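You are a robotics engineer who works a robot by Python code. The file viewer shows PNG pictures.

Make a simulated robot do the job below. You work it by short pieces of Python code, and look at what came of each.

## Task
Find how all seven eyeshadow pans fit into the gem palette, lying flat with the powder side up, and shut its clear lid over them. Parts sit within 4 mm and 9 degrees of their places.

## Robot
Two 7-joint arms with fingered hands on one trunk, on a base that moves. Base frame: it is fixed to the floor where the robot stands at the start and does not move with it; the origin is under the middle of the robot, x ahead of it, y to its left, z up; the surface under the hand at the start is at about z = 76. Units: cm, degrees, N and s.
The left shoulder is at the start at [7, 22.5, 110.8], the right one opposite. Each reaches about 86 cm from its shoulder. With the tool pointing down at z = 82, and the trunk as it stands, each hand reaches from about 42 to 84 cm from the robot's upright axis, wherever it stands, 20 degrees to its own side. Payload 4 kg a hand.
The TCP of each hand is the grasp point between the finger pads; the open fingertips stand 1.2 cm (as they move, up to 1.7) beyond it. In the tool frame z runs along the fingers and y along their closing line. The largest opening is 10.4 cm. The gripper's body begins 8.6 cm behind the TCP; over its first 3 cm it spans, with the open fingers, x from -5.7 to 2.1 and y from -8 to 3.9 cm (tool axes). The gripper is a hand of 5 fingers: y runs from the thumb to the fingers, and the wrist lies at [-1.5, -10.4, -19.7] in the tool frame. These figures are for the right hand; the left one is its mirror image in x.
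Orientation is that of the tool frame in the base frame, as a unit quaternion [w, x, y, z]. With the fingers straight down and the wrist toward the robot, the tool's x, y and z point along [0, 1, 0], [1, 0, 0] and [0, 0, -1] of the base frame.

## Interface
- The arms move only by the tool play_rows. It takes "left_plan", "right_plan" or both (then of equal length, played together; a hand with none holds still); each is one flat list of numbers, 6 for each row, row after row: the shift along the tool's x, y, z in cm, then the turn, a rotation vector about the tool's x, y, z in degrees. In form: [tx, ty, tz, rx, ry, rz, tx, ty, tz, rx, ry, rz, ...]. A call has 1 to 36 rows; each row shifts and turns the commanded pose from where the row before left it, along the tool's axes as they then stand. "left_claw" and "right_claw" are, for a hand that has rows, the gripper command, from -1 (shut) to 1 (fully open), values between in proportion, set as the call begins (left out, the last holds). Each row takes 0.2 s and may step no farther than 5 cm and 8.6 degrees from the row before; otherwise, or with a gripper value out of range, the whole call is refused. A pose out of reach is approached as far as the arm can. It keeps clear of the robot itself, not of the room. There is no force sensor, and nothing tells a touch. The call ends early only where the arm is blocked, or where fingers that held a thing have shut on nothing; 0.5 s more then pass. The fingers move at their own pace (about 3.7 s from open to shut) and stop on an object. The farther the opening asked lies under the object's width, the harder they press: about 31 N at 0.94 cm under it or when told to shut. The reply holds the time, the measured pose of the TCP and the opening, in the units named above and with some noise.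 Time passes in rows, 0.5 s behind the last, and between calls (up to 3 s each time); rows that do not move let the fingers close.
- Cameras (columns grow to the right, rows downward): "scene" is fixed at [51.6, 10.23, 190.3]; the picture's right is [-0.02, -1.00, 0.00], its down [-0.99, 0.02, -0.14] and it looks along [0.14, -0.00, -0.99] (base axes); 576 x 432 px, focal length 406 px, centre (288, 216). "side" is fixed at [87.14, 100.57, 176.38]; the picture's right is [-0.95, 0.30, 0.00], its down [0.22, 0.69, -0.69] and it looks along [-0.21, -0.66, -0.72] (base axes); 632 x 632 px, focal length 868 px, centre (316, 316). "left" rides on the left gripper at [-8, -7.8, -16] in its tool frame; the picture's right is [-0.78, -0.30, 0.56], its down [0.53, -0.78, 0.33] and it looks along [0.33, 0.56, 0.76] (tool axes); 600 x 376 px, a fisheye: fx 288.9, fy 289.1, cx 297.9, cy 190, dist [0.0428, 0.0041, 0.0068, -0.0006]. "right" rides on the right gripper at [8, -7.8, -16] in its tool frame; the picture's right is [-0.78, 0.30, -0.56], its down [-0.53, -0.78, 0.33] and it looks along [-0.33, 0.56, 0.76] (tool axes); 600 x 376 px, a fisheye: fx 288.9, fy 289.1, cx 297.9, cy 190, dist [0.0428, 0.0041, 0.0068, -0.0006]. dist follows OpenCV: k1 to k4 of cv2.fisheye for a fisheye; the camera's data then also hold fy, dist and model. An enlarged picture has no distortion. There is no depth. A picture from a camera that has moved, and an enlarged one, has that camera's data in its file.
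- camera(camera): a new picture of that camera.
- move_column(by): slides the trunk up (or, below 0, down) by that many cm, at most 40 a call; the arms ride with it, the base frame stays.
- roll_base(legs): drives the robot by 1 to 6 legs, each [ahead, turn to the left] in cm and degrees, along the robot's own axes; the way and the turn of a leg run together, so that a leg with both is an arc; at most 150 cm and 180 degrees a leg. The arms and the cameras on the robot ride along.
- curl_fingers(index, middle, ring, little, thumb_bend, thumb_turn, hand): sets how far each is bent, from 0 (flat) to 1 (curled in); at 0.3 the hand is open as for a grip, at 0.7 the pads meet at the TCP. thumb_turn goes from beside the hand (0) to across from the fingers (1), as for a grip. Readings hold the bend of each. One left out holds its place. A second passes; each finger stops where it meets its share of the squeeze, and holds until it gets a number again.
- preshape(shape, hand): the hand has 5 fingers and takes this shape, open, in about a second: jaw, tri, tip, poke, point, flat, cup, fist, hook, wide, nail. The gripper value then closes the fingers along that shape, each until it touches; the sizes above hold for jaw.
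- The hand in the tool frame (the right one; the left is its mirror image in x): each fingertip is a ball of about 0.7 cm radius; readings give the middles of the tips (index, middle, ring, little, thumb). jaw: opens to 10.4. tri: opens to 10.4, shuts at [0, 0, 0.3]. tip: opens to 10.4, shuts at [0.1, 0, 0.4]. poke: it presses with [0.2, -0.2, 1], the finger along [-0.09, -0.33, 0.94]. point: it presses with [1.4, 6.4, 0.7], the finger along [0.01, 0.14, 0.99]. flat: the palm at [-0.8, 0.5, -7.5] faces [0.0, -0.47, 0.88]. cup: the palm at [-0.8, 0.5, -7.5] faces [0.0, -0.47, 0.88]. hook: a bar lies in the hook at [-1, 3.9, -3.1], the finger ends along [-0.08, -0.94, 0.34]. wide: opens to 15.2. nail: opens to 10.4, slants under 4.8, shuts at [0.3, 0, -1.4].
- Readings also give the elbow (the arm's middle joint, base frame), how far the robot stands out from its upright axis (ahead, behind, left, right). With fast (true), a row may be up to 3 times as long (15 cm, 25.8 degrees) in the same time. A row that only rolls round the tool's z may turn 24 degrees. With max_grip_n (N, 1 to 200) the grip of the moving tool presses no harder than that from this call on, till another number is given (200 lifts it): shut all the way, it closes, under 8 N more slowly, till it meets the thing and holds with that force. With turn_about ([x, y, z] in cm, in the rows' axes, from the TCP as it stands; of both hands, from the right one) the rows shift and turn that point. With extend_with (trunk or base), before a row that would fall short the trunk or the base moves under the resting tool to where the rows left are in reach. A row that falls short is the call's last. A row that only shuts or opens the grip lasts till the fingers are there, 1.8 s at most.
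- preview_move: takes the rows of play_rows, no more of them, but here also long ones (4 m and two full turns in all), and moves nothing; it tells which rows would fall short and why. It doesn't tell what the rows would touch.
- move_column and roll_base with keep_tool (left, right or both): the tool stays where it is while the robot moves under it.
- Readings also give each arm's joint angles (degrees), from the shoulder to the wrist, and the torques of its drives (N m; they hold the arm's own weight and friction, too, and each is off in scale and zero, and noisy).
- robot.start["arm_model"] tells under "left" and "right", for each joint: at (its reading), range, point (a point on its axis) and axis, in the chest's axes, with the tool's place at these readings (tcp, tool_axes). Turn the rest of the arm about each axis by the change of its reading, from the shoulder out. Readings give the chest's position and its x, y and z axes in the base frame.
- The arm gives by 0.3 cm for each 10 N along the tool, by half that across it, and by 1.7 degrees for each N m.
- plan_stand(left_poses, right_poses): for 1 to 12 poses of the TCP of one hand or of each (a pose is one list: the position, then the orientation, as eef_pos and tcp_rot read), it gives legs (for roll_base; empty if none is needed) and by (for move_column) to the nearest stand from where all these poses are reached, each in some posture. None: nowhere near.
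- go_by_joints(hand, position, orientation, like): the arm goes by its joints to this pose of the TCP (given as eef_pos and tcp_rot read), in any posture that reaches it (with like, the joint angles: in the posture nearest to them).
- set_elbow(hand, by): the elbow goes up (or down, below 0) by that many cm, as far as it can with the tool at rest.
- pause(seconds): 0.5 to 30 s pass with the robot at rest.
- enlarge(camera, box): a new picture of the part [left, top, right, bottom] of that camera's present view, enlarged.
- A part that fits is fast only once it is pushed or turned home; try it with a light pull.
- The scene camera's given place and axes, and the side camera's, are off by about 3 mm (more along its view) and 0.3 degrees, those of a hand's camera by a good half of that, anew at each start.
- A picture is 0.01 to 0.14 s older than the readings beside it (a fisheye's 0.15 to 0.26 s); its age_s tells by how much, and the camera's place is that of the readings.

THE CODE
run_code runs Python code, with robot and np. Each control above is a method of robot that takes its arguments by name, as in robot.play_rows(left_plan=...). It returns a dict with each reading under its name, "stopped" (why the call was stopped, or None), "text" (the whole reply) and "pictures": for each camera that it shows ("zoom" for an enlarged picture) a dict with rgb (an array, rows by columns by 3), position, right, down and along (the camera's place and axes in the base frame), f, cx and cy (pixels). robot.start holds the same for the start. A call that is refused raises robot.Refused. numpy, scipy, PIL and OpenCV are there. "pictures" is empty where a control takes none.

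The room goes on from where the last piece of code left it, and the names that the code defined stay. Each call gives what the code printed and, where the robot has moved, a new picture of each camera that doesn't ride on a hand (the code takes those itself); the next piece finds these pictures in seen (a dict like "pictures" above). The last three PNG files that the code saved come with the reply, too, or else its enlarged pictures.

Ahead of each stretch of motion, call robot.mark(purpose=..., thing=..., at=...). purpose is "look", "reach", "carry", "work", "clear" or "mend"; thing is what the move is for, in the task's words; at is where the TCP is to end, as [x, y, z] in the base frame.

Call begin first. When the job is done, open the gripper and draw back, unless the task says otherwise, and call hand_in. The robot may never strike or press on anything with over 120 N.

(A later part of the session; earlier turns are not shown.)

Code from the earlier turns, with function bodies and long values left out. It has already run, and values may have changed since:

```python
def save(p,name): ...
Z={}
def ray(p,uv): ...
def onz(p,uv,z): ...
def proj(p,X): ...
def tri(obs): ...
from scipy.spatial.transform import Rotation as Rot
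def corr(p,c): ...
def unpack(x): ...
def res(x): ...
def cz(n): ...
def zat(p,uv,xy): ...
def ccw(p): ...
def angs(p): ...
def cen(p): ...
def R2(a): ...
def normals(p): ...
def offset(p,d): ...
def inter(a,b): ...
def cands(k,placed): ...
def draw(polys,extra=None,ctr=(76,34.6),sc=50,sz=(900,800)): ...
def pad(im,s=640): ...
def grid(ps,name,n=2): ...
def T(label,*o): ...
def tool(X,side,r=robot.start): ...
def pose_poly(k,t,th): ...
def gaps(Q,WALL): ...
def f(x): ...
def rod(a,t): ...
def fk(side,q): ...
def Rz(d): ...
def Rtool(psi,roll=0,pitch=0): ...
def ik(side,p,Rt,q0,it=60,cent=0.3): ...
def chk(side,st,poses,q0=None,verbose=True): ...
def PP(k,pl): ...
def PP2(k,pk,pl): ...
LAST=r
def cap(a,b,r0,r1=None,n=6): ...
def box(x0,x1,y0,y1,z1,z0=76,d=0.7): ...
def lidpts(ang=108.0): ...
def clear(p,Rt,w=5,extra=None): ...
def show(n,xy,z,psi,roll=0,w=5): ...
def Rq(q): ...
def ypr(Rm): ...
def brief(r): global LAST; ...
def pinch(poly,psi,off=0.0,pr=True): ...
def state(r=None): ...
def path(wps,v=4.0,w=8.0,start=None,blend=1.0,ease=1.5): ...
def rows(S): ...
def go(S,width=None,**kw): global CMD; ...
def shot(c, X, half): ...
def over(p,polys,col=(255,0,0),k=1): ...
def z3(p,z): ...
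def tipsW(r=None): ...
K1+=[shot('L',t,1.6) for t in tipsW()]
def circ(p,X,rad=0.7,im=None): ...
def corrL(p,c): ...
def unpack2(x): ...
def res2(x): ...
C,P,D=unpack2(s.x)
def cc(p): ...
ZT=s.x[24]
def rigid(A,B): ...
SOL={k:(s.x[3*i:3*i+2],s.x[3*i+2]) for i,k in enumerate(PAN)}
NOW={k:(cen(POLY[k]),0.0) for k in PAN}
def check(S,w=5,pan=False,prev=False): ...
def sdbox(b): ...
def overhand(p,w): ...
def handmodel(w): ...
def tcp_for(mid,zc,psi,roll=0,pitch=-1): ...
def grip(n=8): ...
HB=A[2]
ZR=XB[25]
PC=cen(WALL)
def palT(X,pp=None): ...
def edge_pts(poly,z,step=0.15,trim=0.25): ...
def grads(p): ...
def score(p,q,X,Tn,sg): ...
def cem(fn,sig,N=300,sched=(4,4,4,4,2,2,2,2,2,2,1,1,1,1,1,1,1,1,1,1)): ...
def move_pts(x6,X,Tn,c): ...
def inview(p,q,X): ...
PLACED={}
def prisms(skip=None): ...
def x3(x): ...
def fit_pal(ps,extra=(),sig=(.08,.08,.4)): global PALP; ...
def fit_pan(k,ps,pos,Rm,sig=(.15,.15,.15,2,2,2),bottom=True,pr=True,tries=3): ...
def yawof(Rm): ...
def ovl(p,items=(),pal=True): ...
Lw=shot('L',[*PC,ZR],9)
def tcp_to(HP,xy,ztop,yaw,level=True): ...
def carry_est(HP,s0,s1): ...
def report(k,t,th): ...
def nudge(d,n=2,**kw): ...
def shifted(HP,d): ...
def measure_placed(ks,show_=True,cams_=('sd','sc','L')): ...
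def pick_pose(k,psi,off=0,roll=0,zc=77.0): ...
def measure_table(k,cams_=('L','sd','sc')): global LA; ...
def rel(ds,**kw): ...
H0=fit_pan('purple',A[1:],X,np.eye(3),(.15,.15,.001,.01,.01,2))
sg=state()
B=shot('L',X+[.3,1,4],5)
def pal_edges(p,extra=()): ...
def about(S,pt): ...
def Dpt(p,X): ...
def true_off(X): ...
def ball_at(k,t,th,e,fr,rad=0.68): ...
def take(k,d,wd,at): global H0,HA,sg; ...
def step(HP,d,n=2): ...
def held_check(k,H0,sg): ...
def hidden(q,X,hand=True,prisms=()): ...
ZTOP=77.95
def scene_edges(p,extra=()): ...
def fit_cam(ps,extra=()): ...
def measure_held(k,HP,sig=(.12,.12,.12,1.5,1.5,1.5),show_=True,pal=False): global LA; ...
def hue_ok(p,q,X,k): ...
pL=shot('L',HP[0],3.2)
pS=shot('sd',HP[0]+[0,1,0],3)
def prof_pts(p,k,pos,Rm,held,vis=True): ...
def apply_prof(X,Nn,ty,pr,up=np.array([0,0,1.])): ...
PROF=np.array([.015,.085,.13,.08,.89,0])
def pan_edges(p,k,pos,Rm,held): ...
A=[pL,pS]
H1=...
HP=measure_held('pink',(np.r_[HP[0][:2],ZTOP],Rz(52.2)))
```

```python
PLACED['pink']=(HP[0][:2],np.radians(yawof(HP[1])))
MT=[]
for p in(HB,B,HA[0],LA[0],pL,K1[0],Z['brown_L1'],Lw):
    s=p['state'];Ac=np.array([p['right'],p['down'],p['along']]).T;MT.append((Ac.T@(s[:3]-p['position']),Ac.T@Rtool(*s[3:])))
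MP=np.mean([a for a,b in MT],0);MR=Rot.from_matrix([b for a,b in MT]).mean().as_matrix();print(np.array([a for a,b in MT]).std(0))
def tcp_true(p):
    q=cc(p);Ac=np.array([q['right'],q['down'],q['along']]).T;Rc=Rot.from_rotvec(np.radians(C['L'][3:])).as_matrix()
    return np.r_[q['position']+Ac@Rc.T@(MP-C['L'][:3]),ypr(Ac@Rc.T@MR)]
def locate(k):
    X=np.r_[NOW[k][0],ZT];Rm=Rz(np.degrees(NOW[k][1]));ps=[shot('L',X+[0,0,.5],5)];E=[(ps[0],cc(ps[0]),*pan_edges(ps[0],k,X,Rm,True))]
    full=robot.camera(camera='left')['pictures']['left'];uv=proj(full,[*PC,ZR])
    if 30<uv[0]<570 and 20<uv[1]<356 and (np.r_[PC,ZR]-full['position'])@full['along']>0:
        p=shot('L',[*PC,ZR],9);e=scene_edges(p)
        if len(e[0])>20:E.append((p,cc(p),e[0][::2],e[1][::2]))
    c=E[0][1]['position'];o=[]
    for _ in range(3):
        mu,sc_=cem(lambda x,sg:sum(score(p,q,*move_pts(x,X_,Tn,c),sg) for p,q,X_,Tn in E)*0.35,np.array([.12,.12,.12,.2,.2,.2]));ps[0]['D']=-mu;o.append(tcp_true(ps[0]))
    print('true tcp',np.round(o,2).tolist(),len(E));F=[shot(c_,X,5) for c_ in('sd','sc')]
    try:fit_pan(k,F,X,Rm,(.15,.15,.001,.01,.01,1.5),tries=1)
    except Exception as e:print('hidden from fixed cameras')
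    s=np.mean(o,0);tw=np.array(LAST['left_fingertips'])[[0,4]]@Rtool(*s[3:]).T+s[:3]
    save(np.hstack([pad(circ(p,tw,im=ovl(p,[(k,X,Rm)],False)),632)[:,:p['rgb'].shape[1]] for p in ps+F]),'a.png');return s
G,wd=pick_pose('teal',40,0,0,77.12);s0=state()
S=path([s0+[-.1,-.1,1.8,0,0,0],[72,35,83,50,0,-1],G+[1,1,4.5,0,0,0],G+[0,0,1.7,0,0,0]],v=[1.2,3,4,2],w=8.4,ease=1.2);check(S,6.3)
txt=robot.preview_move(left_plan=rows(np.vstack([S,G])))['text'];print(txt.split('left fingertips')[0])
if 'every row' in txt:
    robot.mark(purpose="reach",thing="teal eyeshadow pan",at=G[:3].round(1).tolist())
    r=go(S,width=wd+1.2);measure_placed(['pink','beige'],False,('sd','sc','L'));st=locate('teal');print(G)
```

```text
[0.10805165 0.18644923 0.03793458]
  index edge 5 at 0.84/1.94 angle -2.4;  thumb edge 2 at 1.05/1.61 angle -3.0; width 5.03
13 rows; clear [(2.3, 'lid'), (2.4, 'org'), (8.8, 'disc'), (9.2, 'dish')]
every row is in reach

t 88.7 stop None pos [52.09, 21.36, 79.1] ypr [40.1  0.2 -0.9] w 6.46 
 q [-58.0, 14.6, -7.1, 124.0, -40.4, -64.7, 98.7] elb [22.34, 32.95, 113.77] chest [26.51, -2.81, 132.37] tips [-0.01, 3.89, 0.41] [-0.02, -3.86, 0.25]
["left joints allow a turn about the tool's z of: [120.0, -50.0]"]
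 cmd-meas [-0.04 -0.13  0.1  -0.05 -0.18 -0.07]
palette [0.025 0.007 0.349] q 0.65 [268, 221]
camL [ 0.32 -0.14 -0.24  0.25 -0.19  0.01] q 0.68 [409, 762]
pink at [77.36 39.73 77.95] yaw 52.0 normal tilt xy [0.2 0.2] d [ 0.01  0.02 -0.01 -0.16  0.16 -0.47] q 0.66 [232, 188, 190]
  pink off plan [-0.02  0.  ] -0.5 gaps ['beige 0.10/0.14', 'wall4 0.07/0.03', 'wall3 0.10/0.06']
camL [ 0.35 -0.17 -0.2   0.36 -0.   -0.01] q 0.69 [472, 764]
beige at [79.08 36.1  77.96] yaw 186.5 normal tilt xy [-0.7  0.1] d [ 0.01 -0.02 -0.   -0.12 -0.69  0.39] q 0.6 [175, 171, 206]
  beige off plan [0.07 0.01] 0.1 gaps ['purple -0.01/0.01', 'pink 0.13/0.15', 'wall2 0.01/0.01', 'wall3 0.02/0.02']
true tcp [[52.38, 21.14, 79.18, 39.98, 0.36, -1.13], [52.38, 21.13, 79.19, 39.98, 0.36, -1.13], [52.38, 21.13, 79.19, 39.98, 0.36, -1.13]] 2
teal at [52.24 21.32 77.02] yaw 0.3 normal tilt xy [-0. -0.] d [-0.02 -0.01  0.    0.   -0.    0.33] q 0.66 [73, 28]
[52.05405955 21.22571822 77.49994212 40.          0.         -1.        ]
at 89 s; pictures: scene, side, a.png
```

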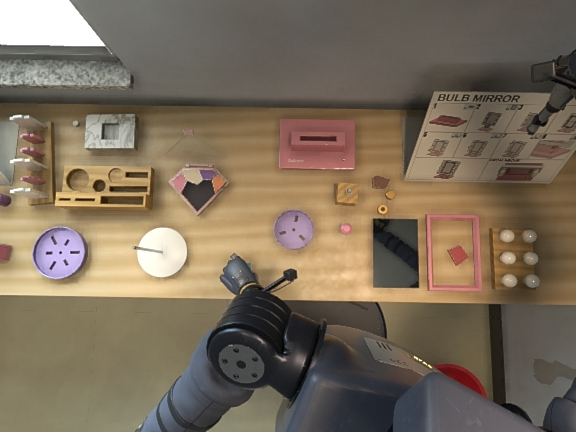

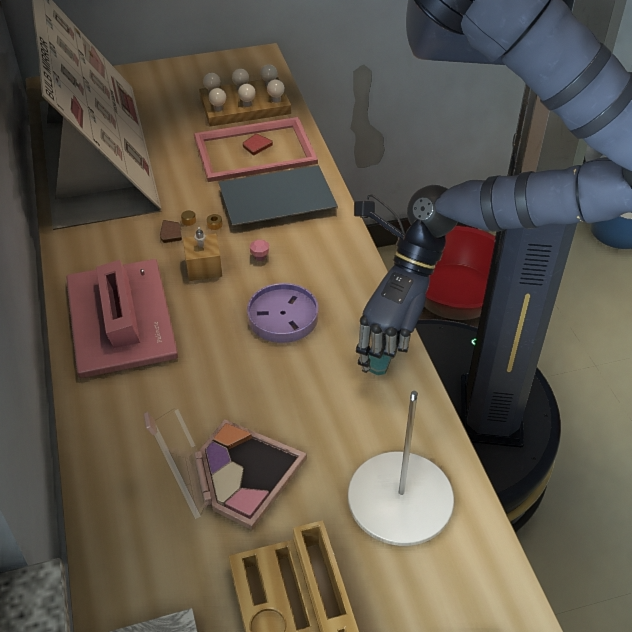

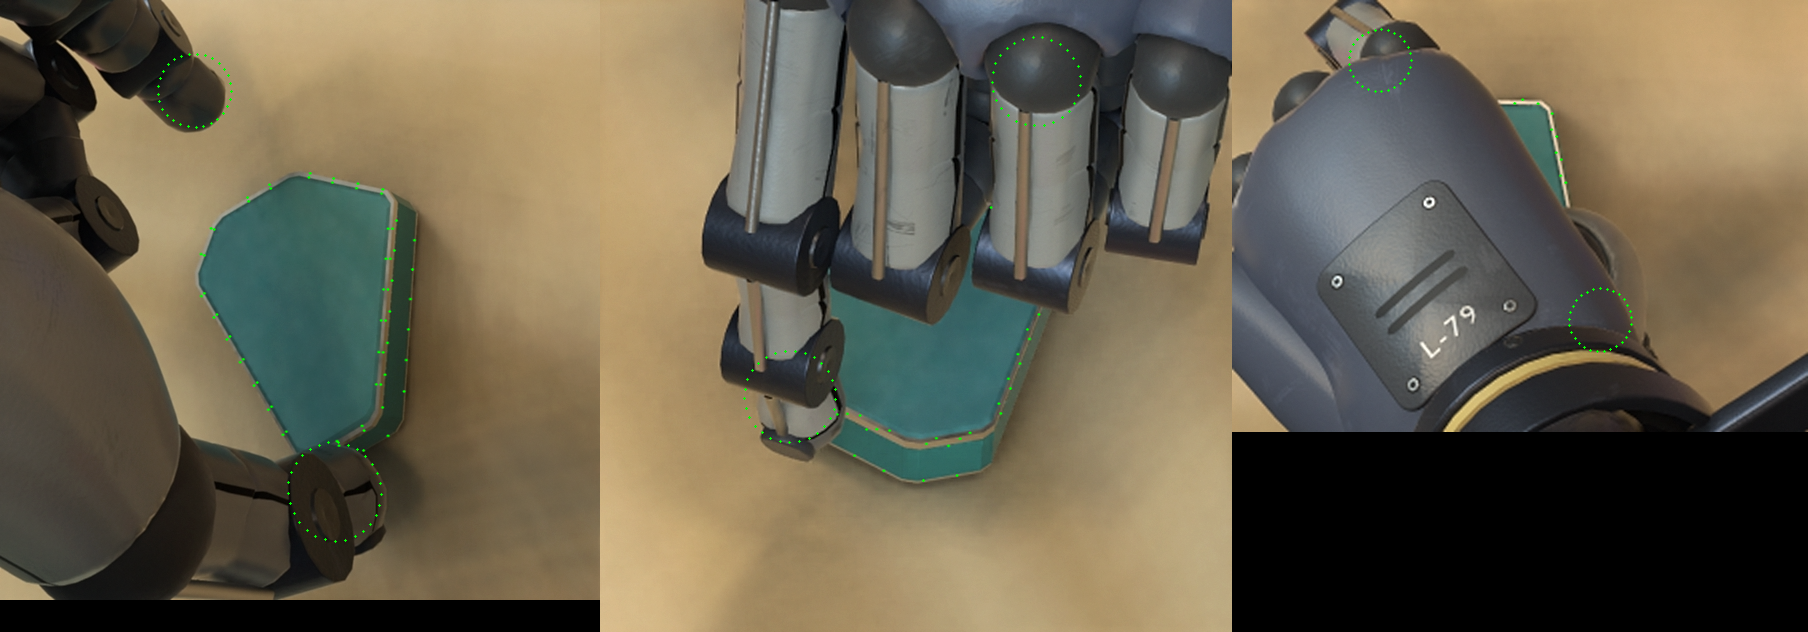

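```python
take('teal',[-.25,.04,-1.62],wd,[75.5,32.2,79.0])
rel([[0,0,1.2],[.8,.3,2.6]],v=[.8,1.5],ease=1)
if held_check('teal',H0,sg):
    G=tcp_to(carry_est(H0,sg,state()),palT(SOL['teal'][0])+[-.1,.1],ZTOP+1.7,3.2,False);G[5]=-3;print(G)
    S=path([[57,23,82.5,40,0,-1],G+[-1.5,-.7,2.3,0,0,0],G],v=[3,4.5,1.2],w=8.4);check(S,5,True)
    r=go(S);HP=measure_held('teal',carry_est(H0,sg,state()),sig=(.2,.2,.2,2,2,2));HP=measure_held('teal',HP)
```

```text
t 89.7 stop None pos [51.85, 21.35, 77.66] ypr [40.1  0.2 -0.9] w 6.46 
 q [-56.7, 13.9, -7.3, 120.7, -41.3, -62.9, 99.8] elb [22.25, 32.45, 113.12] chest [26.5, -2.83, 132.37] tips [-0.01, 3.89, 0.41] [-0.02, -3.86, 0.25]
["left joints allow a turn about the tool's z of: [320.0, -50.0]"]
 cmd-meas [-0.01  0.05 -0.18  0.    0.    0.  ]
t 91.4 stop None pos [51.85, 21.36, 77.68] ypr [39.9  0.2 -0.9] w 4.53 
 q [-56.8, 13.9, -7.2, 120.8, -41.3, -62.9, 99.8] elb [22.47, 32.65, 113.02] chest [26.49, -2.84, 132.37] tips [-0.08, 2.79, 0.38] [0.03, -3.22, 0.35]
["left joints allow a turn about the tool's z of: [320.0, -50.0]"]
teal at [52.04 21.4  77.03] yaw 0.3 normal tilt xy [0.1 0.2] d [-0.22  0.06  0.   -0.2   0.1   0.26] q 0.68 [151]
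teal at [52.19 21.29 77.02] yaw 0.2 normal tilt xy [-0.  0.] d [-0.07 -0.05  0.   -0.   -0.    0.21] q 0.66 [50, 28]
t 92.6 stop stopped in row 4 (left hand): the held thing left the tool; the commanded pose is now the measured one pos [52.63, 21.47, 80.16] ypr [39.9  0.2 -0.9] w 2.14 
 q [-58.4, 14.7, -5.9, 126.0, -38.9, -65.3, 96.7] elb [22.03, 33.23, 113.49] chest [26.5, -2.83, 132.37] tips [-0.02, 1.85, 0.41] [0.08, -1.9, 0.31]
["left joints allow a turn about the tool's z of: [120.0, -50.0]", 'stopped in row 4 (left hand): the held thing left the tool; the commanded pose is now the measured one']
 cmd-meas [ 0.02  0.19  0.12 -0.    0.    0.  ]
teal at [52.22 21.6  79.78] yaw 1.6 normal tilt xy [ 2.2 -4.3] d [-0.6   0.1   0.27  4.57  2.04  1.36] q 0.12 [136]
at 93 s; pictures: scene, side, b.png
```

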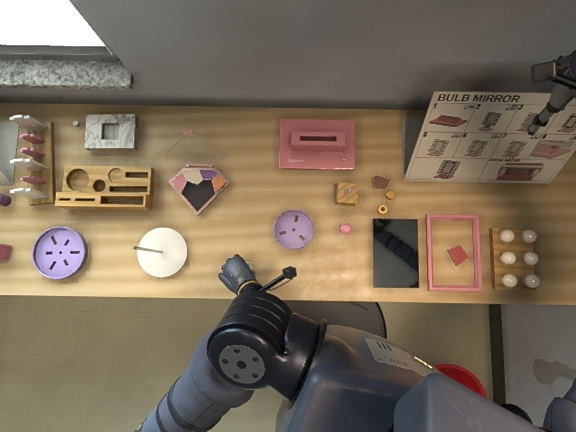

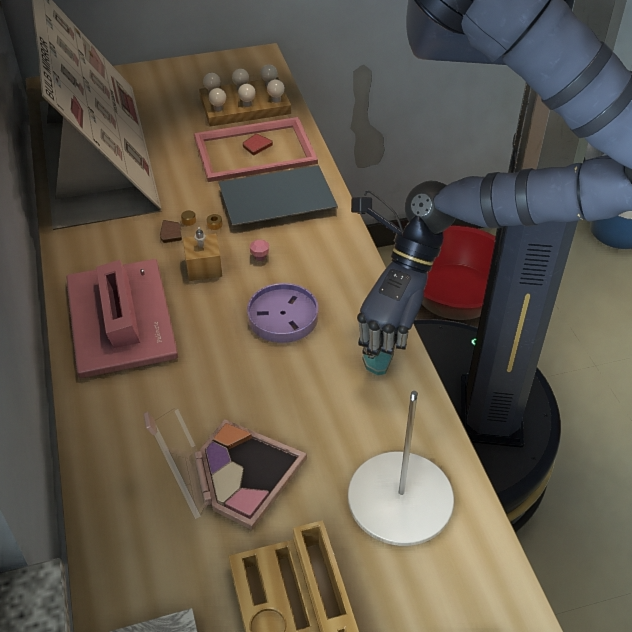

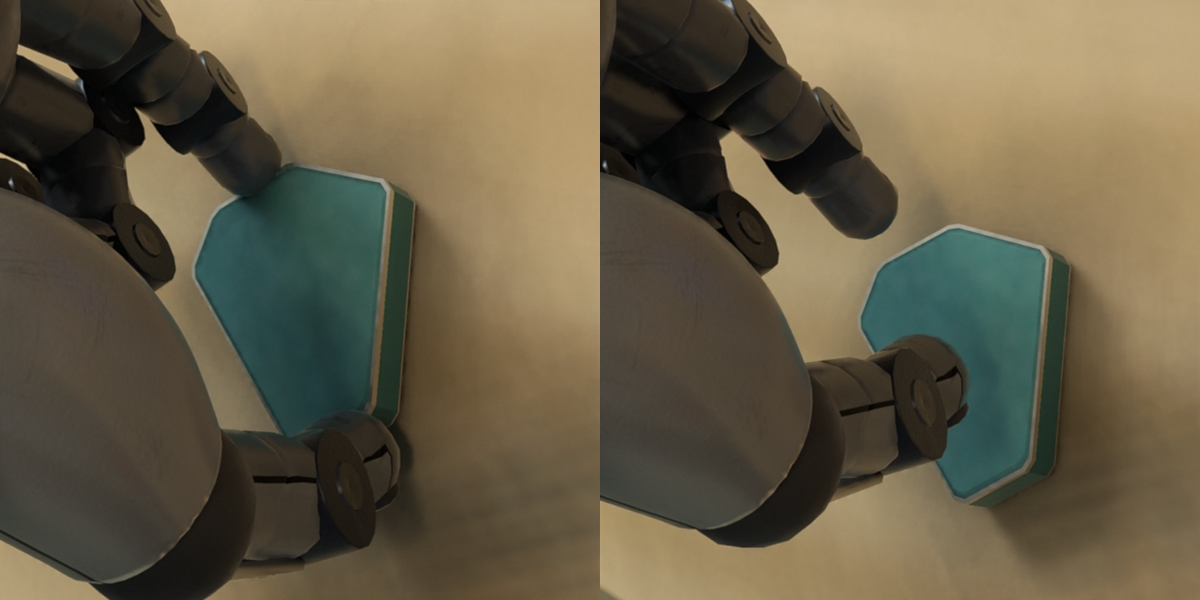

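```python
X=np.r_[NOW['teal'][0],ZT];F=[shot(c,X,5) for c in('L','sd','sc')]
H=fit_pan('teal',F[:1],X+[.2,.2,0],np.eye(3),(.25,.25,.001,.01,.01,4));H=fit_pan('teal',F[1:],H[0],H[1],(.2,.2,.001,.01,.01,1));H=fit_pan('teal',F[1:],H[0],H[1],(.1,.1,.001,.01,.01,1))
NOW['teal']=(H[0][:2],np.radians(yawof(H[1])));st=locate('teal');G,wd=pick_pose('teal',40+yawof(H[1]),0,0,76.9);print(G,G-st)
```

```text
teal at [52.05 21.48 77.02] yaw 358.7 normal tilt xy [-0.  0.] d [-0.41 -0.06 -0.   -0.   -0.   -1.29] q 0.66 [163]
teal at [52.18 21.34 77.02] yaw 358.5 normal tilt xy [-0. -0.] d [ 0.13 -0.14  0.    0.   -0.   -0.25] q 0.68 [113, 18]
teal at [52.18 21.34 77.02] yaw 358.7 normal tilt xy [-0. -0.] d [ 0.   -0.    0.    0.   -0.    0.21] q 0.69 [110, 22]
true tcp [[52.8, 21.33, 80.03, 39.93, 0.3, -1.17], [52.8, 21.33, 80.03, 39.93, 0.3, -1.17], [52.8, 21.33, 80.03, 39.93, 0.3, -1.17]] 2
teal at [52.18 21.33 77.02] yaw 358.7 normal tilt xy [-0. -0.] d [-0.   -0.    0.    0.   -0.    0.06] q 0.69 [110, 22]
  index edge 5 at 0.84/1.94 angle -2.4;  thumb edge 2 at 1.05/1.61 angle -3.0; width 5.03
[51.97383127 21.23397454 77.27994212 38.67631444  0.         -1.        ] [-0.82674098 -0.09379484 -2.75375156 -1.24994371 -0.29991193  0.16747583]
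at 93 s; pictures: a.png
```

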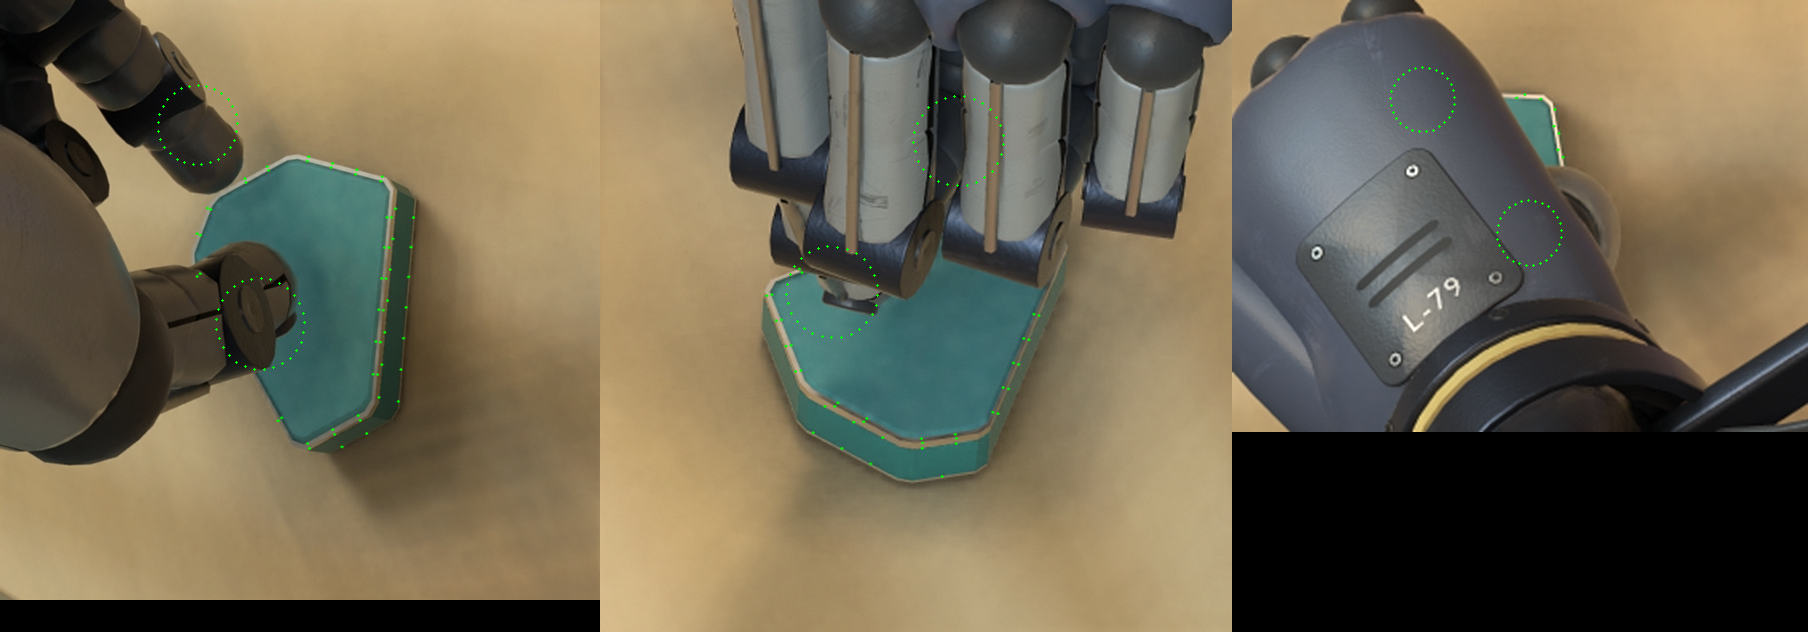

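```python
robot.mark(purpose="mend",thing="teal eyeshadow pan",at=G[:3].round(1).tolist())
r=nudge([-.75,-.12,-1.2,-1.2],7,width=wd+1.2)
st=locate('teal');d=G-st;print(d)
if r['left_grip_width']>5.9:
    take('teal',[d[0]+.07,d[1]-.04,d[2]],wd,[75.5,32.2,79.0])
    rel([[0,0,1.2],[.8,.3,2.6]],v=[.7,1.5],ease=1)
    if held_check('teal',H0,sg):
        G=tcp_to(carry_est(H0,sg,state()),palT(SOL['teal'][0])+[-.1,.1],ZTOP+1.7,3.2,False);G[5]=-3;print(G)
        S=path([[57,23,82.5,40,0,-1],G+[-1.5,-.7,2.3,0,0,0],G],v=[3,4.5,1.2],w=8.4);check(S,5,True)
        r=go(S);HP=measure_held('teal',carry_est(H0,sg,state()),sig=(.2,.2,.2,2,2,2));HP=measure_held('teal',HP)
```

```text
t 95.0 stop None pos [51.89, 21.28, 78.87] ypr [39.1  0.2 -0.9] w 6.56 
 q [-58.4, 14.0, -6.8, 123.5, -41.0, -63.1, 98.1] elb [21.77, 32.84, 113.63] chest [26.48, -2.85, 132.37] tips [0.05, 3.85, 0.36] [-0.02, -3.86, 0.31]
["left joints allow a turn about the tool's z of: [120.0, -50.0]"]
 cmd-meas [-0.01  0.07  0.09 -0.33 -0.01 -0.  ]
true tcp [[52.1, 21.11, 78.92, 38.97, 0.27, -1.14], [52.1, 21.11, 78.92, 38.97, 0.26, -1.13], [52.1, 21.11, 78.92, 38.97, 0.28, -1.14]] 2
teal at [52.17 21.33 77.02] yaw 359.0 normal tilt xy [ 0. -0.] d [-0.01 -0.    0.    0.    0.    0.34] q 0.68 [67, 32]
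[-0.12261031  0.12181168 -1.64166321 -0.29408446 -0.27125008  0.13670783]
t 96.3 stop None pos [51.95, 21.19, 77.32] ypr [39.1  0.2 -0.9] w 6.56 
 q [-57.0, 13.5, -6.9, 120.2, -41.7, -61.4, 99.2] elb [21.92, 32.45, 113.14] chest [26.49, -2.85, 132.37] tips [0.05, 3.85, 0.36] [-0.02, -3.86, 0.31]
["left joints allow a turn about the tool's z of: [320.0, -50.0]"]
 cmd-meas [-0.11  0.17 -0.09 -0.    0.    0.  ]
t 98.0 stop None pos [51.95, 21.21, 77.31] ypr [39.1  0.2 -0.9] w 4.39 
 q [-57.0, 13.5, -6.9, 120.1, -41.7, -61.3, 99.2] elb [21.92, 32.45, 113.14] chest [26.49, -2.84, 132.37] tips [0.02, 2.71, 0.37] [0.01, -3.36, 0.28]
["left joints allow a turn about the tool's z of: [320.0, -50.0]"]
teal at [51.73 21.38 77.1 ] yaw 358.9 normal tilt xy [ 0.4 -0.2] d [-0.45  0.04  0.08  0.18  0.35 -1.13] q 0.67 [150]
teal at [52.02 21.21 77.02] yaw 359.6 normal tilt xy [-0. -0.] d [-0.16 -0.13  0.    0.   -0.   -0.42] q 0.64 [34, 20]
t 99.1 stop None pos [52.79, 21.68, 79.84] ypr [39.1  0.1 -0.8] w 4.4 
 q [-58.5, 15.3, -5.9, 125.5, -38.9, -64.4, 96.9] elb [22.32, 33.42, 113.98] chest [26.52, -2.81, 132.35] tips [0.02, 2.71, 0.37] [0.01, -3.36, 0.28]
["left joints allow a turn about the tool's z of: [120.0, -50.0]"]
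 cmd-meas [-0.04 -0.17  0.07  0.    0.05 -0.1 ]
teal at [52.68 21.61 79.6 ] yaw 359.5 normal tilt xy [2.2 0.3] d [ 0.11 -0.23 -0.03 -0.39  1.8   0.64] q 0.65 [128]
[75.66760346 32.12778048 79.85946336 43.40815744  0.13791844 -3.        ]
10 rows; clear [(3.1, 'lid'), (6.5, 'dish'), (9.8, 'disc'), (9.8, 'org')]
t 101.6 stop None pos [75.52, 31.76, 79.97] ypr [43.1  0.3 -2.9] w 4.4 
 q [-31.1, 33.7, 9.5, 105.0, -6.1, -66.1, 82.1] elb [38.97, 37.17, 108.07] chest [26.53, -2.86, 132.35] tips [0.02, 2.71, 0.37] [0.01, -3.36, 0.28]
["left joints allow a turn about the tool's z of: [350.0, -200.0]"]
 cmd-meas [ 0.15  0.37 -0.11  0.33 -0.12 -0.11]
camL [ 0.05 -0.08 -0.15  0.55 -0.06 -0.45] q 0.64 [359, 446]
teal at [75.72 31.61 79.85] yaw 2.4 normal tilt xy [-1.8  0.3] d [ 0.43 -0.3   0.09 -1.85 -0.8  -0.48] q 0.59 [136, 60]
  teal off plan [ 0.19 -0.56] -0.9 gaps ['beige 0.43/0.37', 'purple 0.02/-0.03', 'orange -0.35/-0.43', 'wall0 -0.20/-0.22']
 above floor 1.9 tips z [79.73 79.47] centroid left of pinch line -0.2
camL [ 0.02 -0.1  -0.16  0.63 -0.15 -0.48] q 0.7 [381, 415]
teal at [75.74 31.64 79.8 ] yaw 2.6 normal tilt xy [-1.1  0. ] d [ 0.02  0.03 -0.04  0.29  0.75  0.19] q 0.67 [163, 59, 4]
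  teal off plan [ 0.21 -0.53] -0.7 gaps ['beige 0.40/0.33', 'purple -0.01/-0.05', 'orange -0.33/-0.40', 'wall0 -0.16/-0.18']
 above floor 1.85 tips z [79.73 79.46] centroid left of pinch line -0.19
at 102 s; pictures: scene, side, b.png, a.png
```

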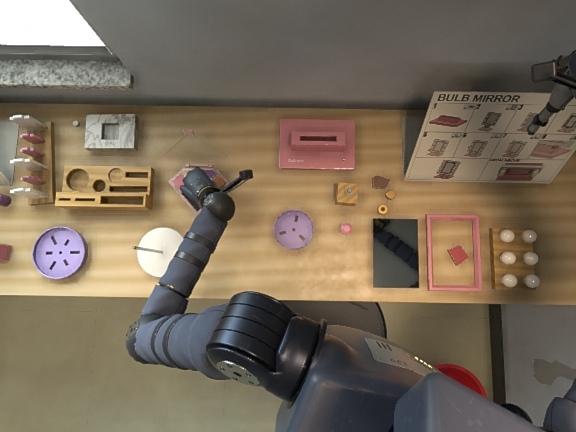

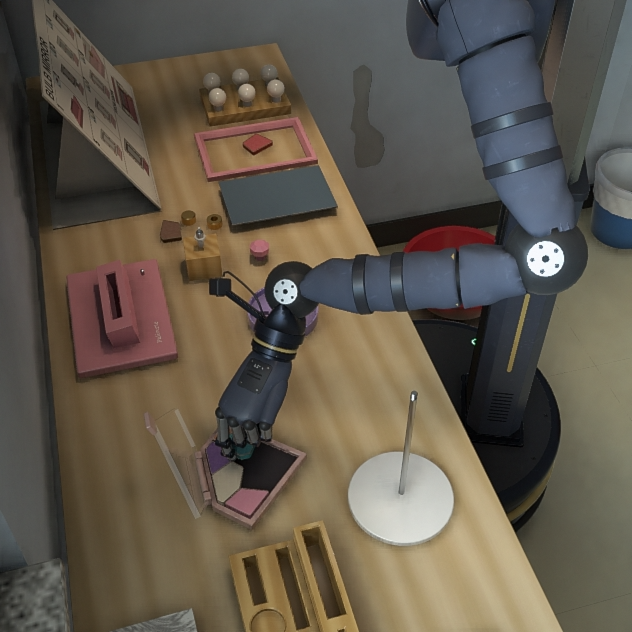

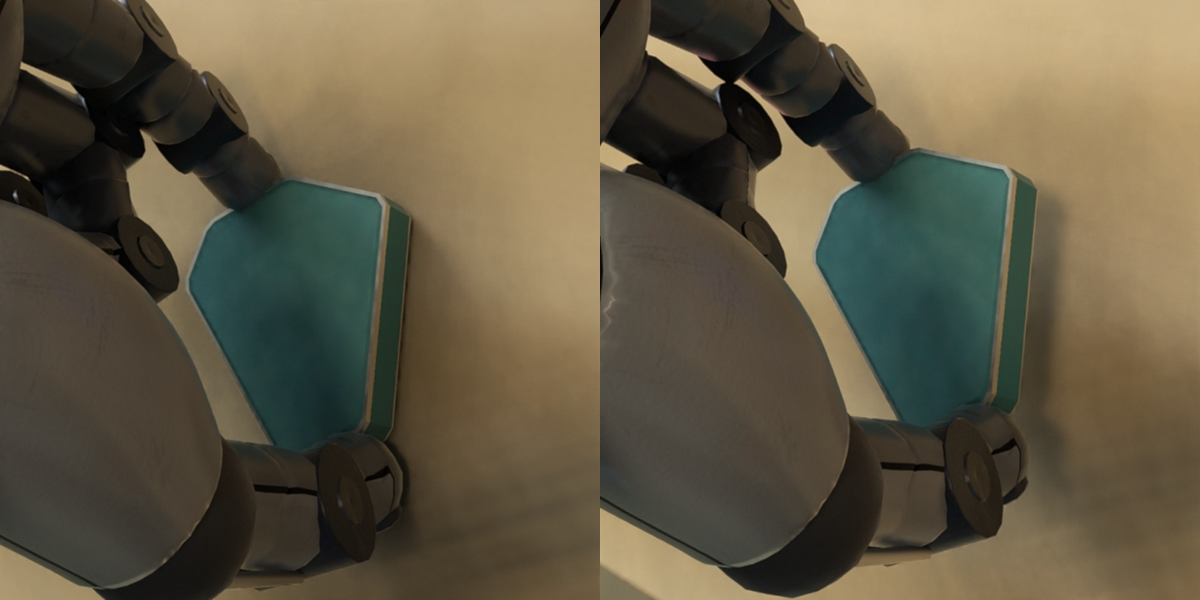

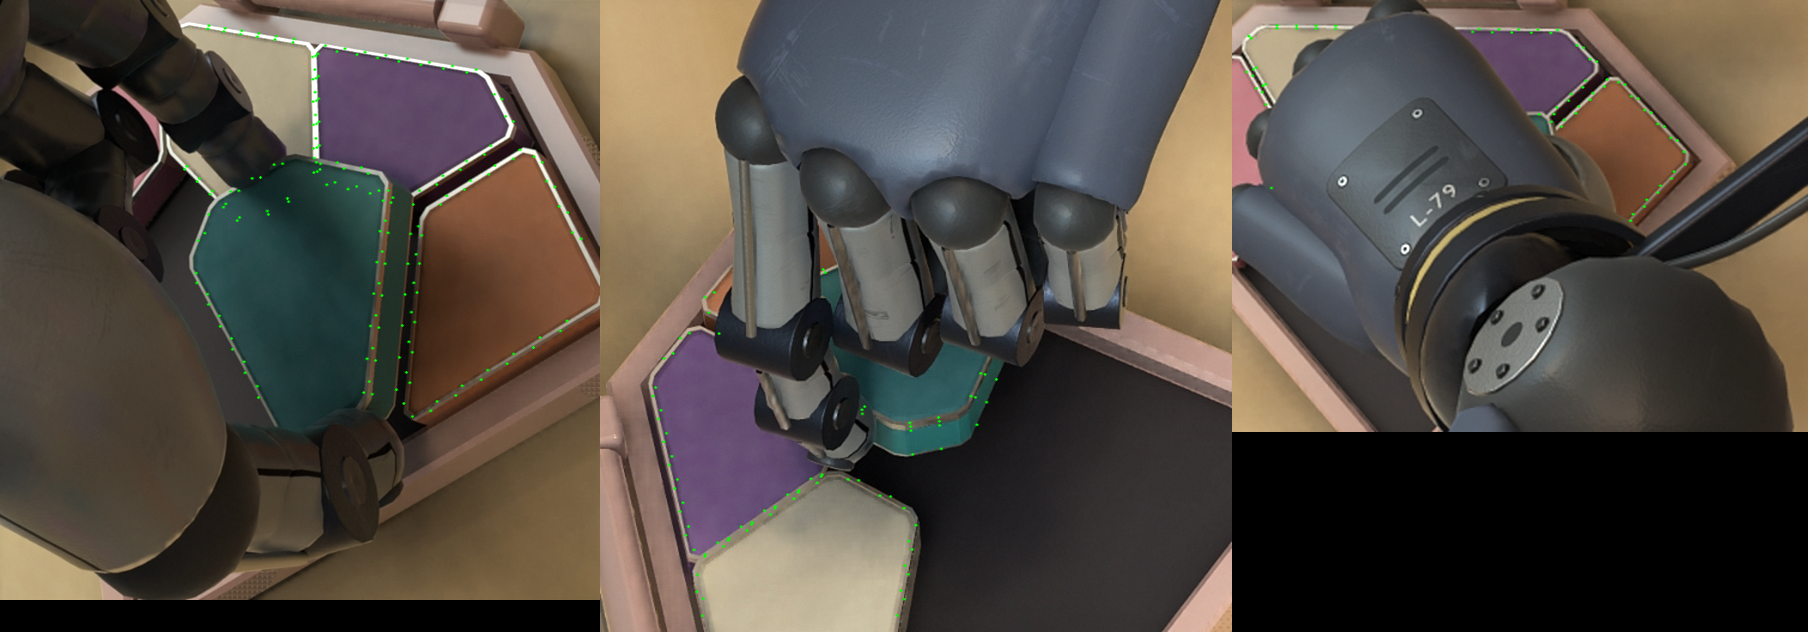

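```python
HP=measure_held('teal',step(HP,[-.22,.51,-.7,.7,0,-2.3],3));HP=measure_held('teal',HP)
```

```text
t 102.4 stop None pos [75.41, 32.46, 79.1] ypr [43.6  0.2 -5.4] w 4.4 
 q [-31.2, 32.1, 8.9, 103.4, -10.8, -64.2, 84.1] elb [38.4, 36.25, 107.32] chest [26.53, -2.87, 132.35] tips [0.02, 2.71, 0.37] [0.01, -3.36, 0.28]
["left joints allow a turn about the tool's z of: [340.0, -210.0]"]
 cmd-meas [-0.11 -0.19  0.17  0.23  0.06  0.21]
camL [ 0.21 -0.19 -0.14  0.49  0.14  0.13] q 0.67 [363, 449]
teal at [75.6  32.25 79.08] yaw 3.5 normal tilt xy [-2.5 -2.1] d [ 0.07  0.09 -0.03  0.49  0.25  0.27] q 0.65 [166, 63, 4]
  teal off plan [0.07 0.07] 0.2 gaps ['beige 0.08/0.05', 'purple 0.09/0.09', 'orange 0.26/0.25', 'wall0 0.15/0.17']
 above floor 1.13 tips z [78.96 78.46] centroid left of pinch line -0.17
camL [ 0.22 -0.2  -0.13  0.51  0.18  0.11] q 0.68 [356, 444]
teal at [75.61 32.28 79.06] yaw 3.2 normal tilt xy [-3.1 -3.2] d [ 0.01  0.03 -0.02  1.11 -0.65 -0.3 ] q 0.64 [166, 67, 2]
  teal off plan [0.07 0.11] -0.1 gaps ['beige 0.06/0.02', 'purple 0.09/0.07', 'orange 0.30/0.27', 'wall0 0.19/0.19']
 above floor 1.11 tips z [78.98 78.48] centroid left of pinch line -0.14
at 102 s; pictures: scene, side, a.png
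```

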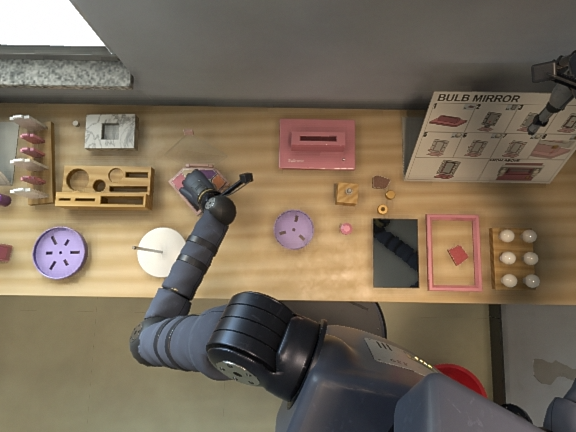

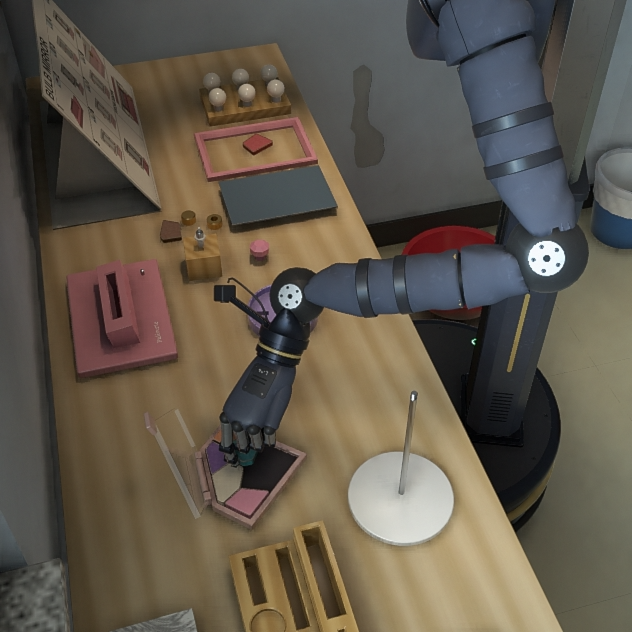

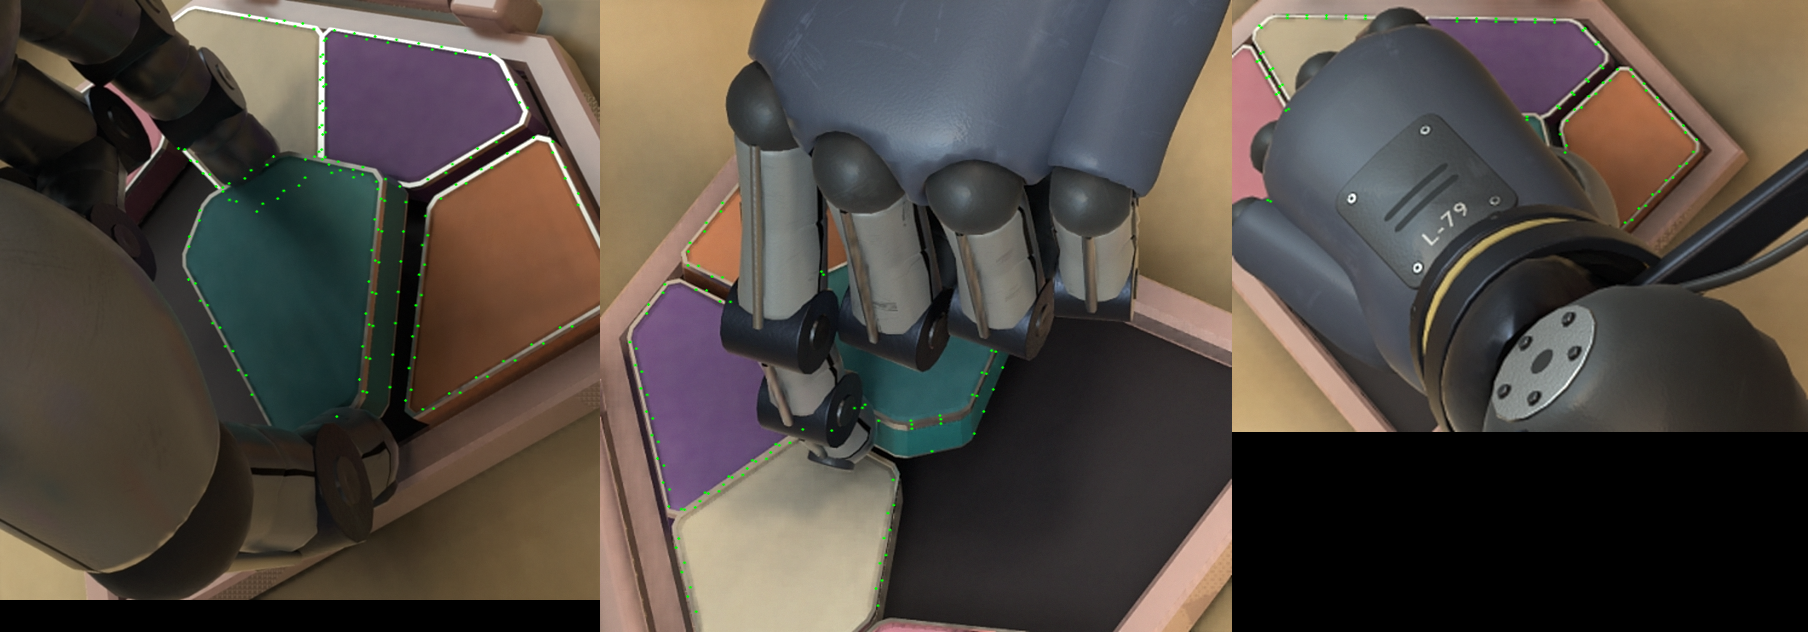

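```python
HP=measure_held('teal',step(HP,[-.11,-.15,-.15],2),show_=False)
e=HP[0][:2]-palT(SOL['teal'][0])
if np.linalg.norm(e-[-.04,-.05])<0.09:
    robot.mark(purpose="clear",thing="teal eyeshadow pan",at=(state()[:3]+[-1,0,3]).round(1).tolist())
    r=nudge([0,0,0],1,width=5.7)
    HP=measure_held('teal',(np.r_[HP[0][:2],ZTOP],Rz(3.2)),sig=(.2,.2,.2,2,2,2));HP=measure_held('teal',HP)
```

```text
t 103.1 stop None pos [75.34, 32.17, 79.18] ypr [43.6  0.2 -5.4] w 4.4 
 q [-31.3, 31.9, 8.8, 103.5, -11.0, -64.3, 84.2] elb [38.32, 35.84, 107.39] chest [26.53, -2.86, 132.35] tips [0.02, 2.71, 0.37] [0.01, -3.35, 0.28]
["left joints allow a turn about the tool's z of: [340.0, -210.0]"]
 cmd-meas [-0.04  0.14 -0.23  0.    0.    0.  ]
camL [ 0.23 -0.05 -0.21  0.61 -0.23 -0.2 ] q 0.7 [356, 435]
teal at [75.51 32.13 78.93] yaw 4.6 normal tilt xy [-3.5 -1.3] d [ 0.01  0.    0.01 -1.92 -0.41  1.25] q 0.68 [158, 63, 6]
  teal off plan [-0.02 -0.04] 1.3 gaps ['beige 0.22/0.22', 'purple 0.16/0.20', 'orange 0.13/0.20', 'wall0 -0.01/0.03']
 above floor 0.98 tips z [79.02 78.48] centroid left of pinch line -0.01
t 104.4 stop None pos [75.35, 32.17, 79.19] ypr [43.6  0.2 -5.4] w 5.73 
 q [-31.3, 31.9, 8.8, 103.5, -11.0, -64.3, 84.2] elb [38.32, 35.84, 107.39] chest [26.53, -2.86, 132.35] tips [-0.04, 3.48, 0.34] [-0.04, -3.72, 0.28]
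["left joints allow a turn about the tool's z of: [340.0, -210.0]"]
 cmd-meas [-0.01  0.   -0.01  0.    0.    0.  ]
camL [ 0.22  0.04 -0.13 -0.02  0.06 -0.36] q 0.72 [360, 460]
teal at [75.62 32.15 77.95] yaw 4.4 normal tilt xy [-1.   1.1] d [ 0.11  0.02 -0.   -1.12 -0.97  1.23] q 0.72 [151, 65, 4]
  teal off plan [ 0.08 -0.02] 1.1 gaps ['beige 0.12/0.12', 'purple 0.06/0.09', 'orange 0.13/0.19', 'wall0 0.08/0.12']
 above floor -0.0 tips z [79.04 78.43] centroid left of pinch line 0.02
camL [ 0.23  0.04 -0.15  0.03  0.05 -0.35] q 0.72 [367, 460]
teal at [75.62 32.15 77.95] yaw 4.4 normal tilt xy [-1.2  1.2] d [-0.   -0.01  0.   -0.13 -0.26 -0.06] q 0.72 [160, 66, 6]
  teal off plan [ 0.08 -0.03] 1.1 gaps ['beige 0.13/0.13', 'purple 0.06/0.09', 'orange 0.13/0.18', 'wall0 0.07/0.11']
 above floor -0.0 tips z [79.03 78.42] centroid left of pinch line 0.01
at 104 s; pictures: scene, side, a.png
```

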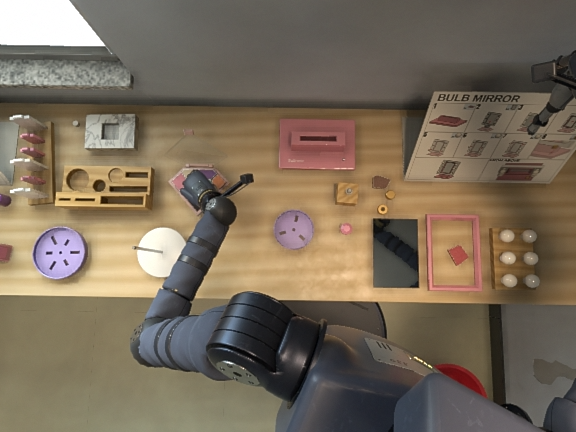

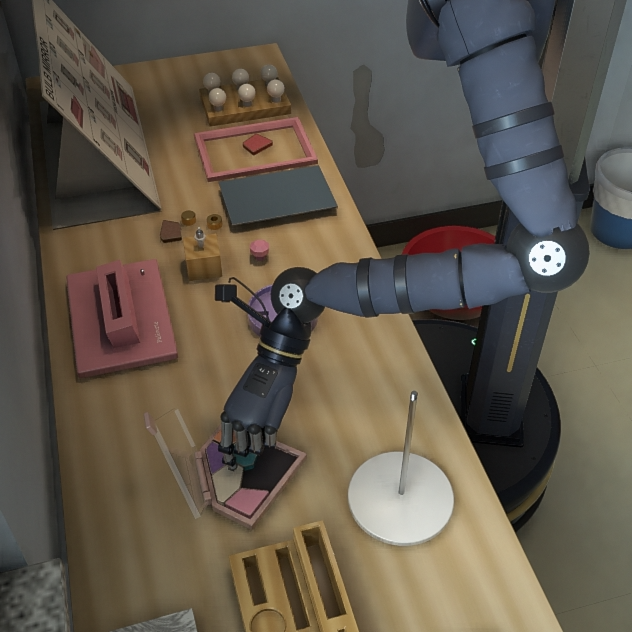

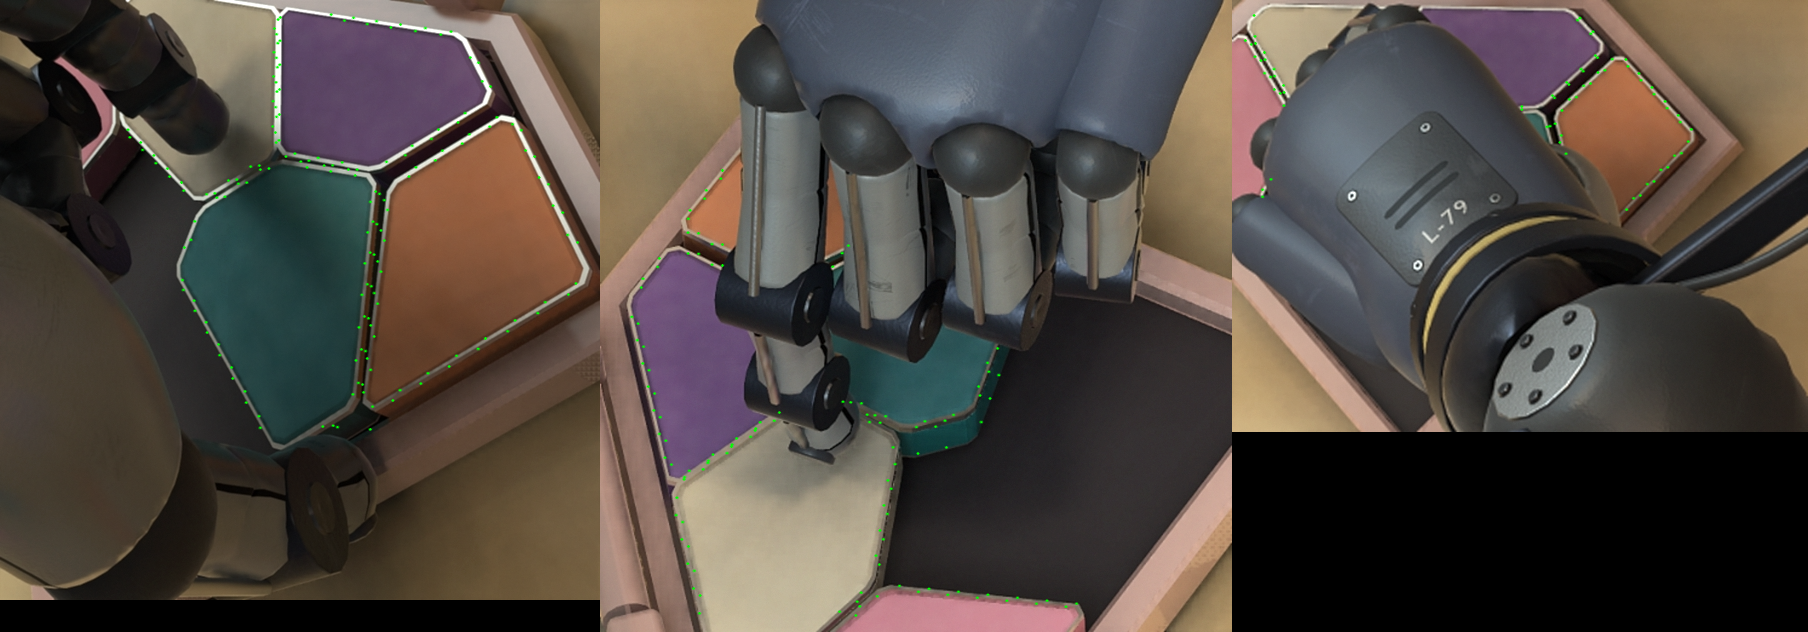

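```python
PLACED['teal']=(HP[0][:2],np.radians(yawof(HP[1])))
G,wd=pick_pose('brown',-11,0,0,76.93);s0=state()
S=path([s0+[-.1,-.1,1.8,0,0,0],[73,27,85,35,0,-1],[74,5,89,10,0,-1],G+[-.3,.5,11,0,0,0],G+[0,0,5,0,0,0],G+[0,0,1.7,0,0,0]],v=[1.2,3.5,4.8,4.8,3.5,2],w=8.4,ease=1.4);check(S,5)
txt=robot.preview_move(left_plan=rows(np.vstack([S,G])))['text'];print(txt.split('left fingertips')[0])
if 'every row' in txt:
    robot.mark(purpose="reach",thing="brown eyeshadow pan",at=G[:3].round(1).tolist())
    r=go(S,width=wd+1.4);measure_placed(['teal','orange','purple','pink','beige'],False,('sd','sc'));st=locate('brown');print(G-st)
    save(np.hstack([pad(shot(c,[*PC,ZR],8.5)['rgb']) for c in('sd','sc')]),'b.png')
```

```text
index edge 3 at 2.93/4.09 angle -7.7;  thumb edge 1 at 1.91/3.81 angle -6.1; width 3.41
18 rows; clear [(1.6, 'jar'), (2.7, 'block'), (3.3, 'lid'), (4.8, 'board')]
every row is in reach

t 108.4 stop None pos [76.69, -17.07, 78.94] ypr [-10.7   0.1  -1. ] w 4.8 
 q [15.2, 9.9, -43.8, 84.1, -15.5, -68.5, 62.2] elb [53.36, 14.31, 100.7] chest [26.53, -2.86, 132.31] tips [-0.02, 3.1, 0.34] [0.04, -3.26, 0.22]
["left joints allow a turn about the tool's z of: [160.0, -40.0]"]
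 cmd-meas [-0.16 -0.26  0.07 -0.29 -0.09 -0.03]
palette [0.025 0.009 0.38 ] q 0.66 [244, 212]
teal at [75.62 32.19 77.96] yaw 4.5 normal tilt xy [-0.2 -0. ] d [ 0.01  0.04 -0.    0.04 -0.15  0.16] q 0.79 [183, 144]
  teal off plan [0.08 0.01] 1.2 gaps ['beige 0.10/0.10', 'purple 0.05/0.09', 'orange 0.16/0.22', 'wall0 0.10/0.14']
orange at [76.92 28.97 77.9 ] yaw 272.2 normal tilt xy [-0.5 -0.3] d [-0.01  0.01 -0.06  0.3  -0.53 -0.13] q 0.73 [169, 158]
  orange off plan [-0.06 -0.11] -0.1 gaps ['purple 0.34/0.35', 'teal 0.14/0.21', 'wall1 0.03/0.01', 'wall0 -0.05/-0.05']
purple at [79.52 31.95 77.96] yaw 94.1 normal tilt xy [-0.2 -0.3] d [ 0.04  0.   -0.    0.3  -0.15 -0.17] q 0.65 [146, 130]
  purple off plan [0.08 0.12] -0.1 gaps ['beige 0.01/0.02', 'teal 0.09/0.13', 'orange 0.37/0.38', 'wall2 0.02/0.00', 'wall1 0.11/0.11']
pink at [77.36 39.73 77.97] yaw 51.8 normal tilt xy [0.  0.5] d [ 0.    0.    0.01 -0.47  0.04 -0.15] q 0.66 [232, 188]
  pink off plan [-0.01  0.  ] -0.6 gaps ['beige 0.13/0.14', 'wall4 0.08/0.02', 'wall3 0.10/0.06']
beige at [79.06 36.09 77.99] yaw 186.2 normal tilt xy [1.1 0.5] d [-0.01 -0.01  0.03 -0.48  1.12 -0.28] q 0.56 [175, 156]
  beige off plan [0.06 0.  ] -0.2 gaps ['purple 0.01/0.03', 'pink 0.13/0.15', 'teal 0.08/0.09', 'wall2 0.02/0.01', 'wall3 0.03/0.03']
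true tcp [[76.77, -17.18, 79.13, -10.71, 0.21, -1.09], [76.77, -17.18, 79.13, -10.71, 0.21, -1.09], [76.77, -17.18, 79.13, -10.71, 0.23, -1.09]] 1
brown at [ 76.57 -17.43  77.02] yaw 0.2 normal tilt xy [-0.  0.] d [ 0.01 -0.04  0.   -0.   -0.    0.17] q 0.57 [185, 28]
[-0.24132776 -0.15376417 -1.8181057  -0.29346141 -0.21736599  0.0906441 ]
at 108 s; pictures: scene, side, a.png, b.png
```

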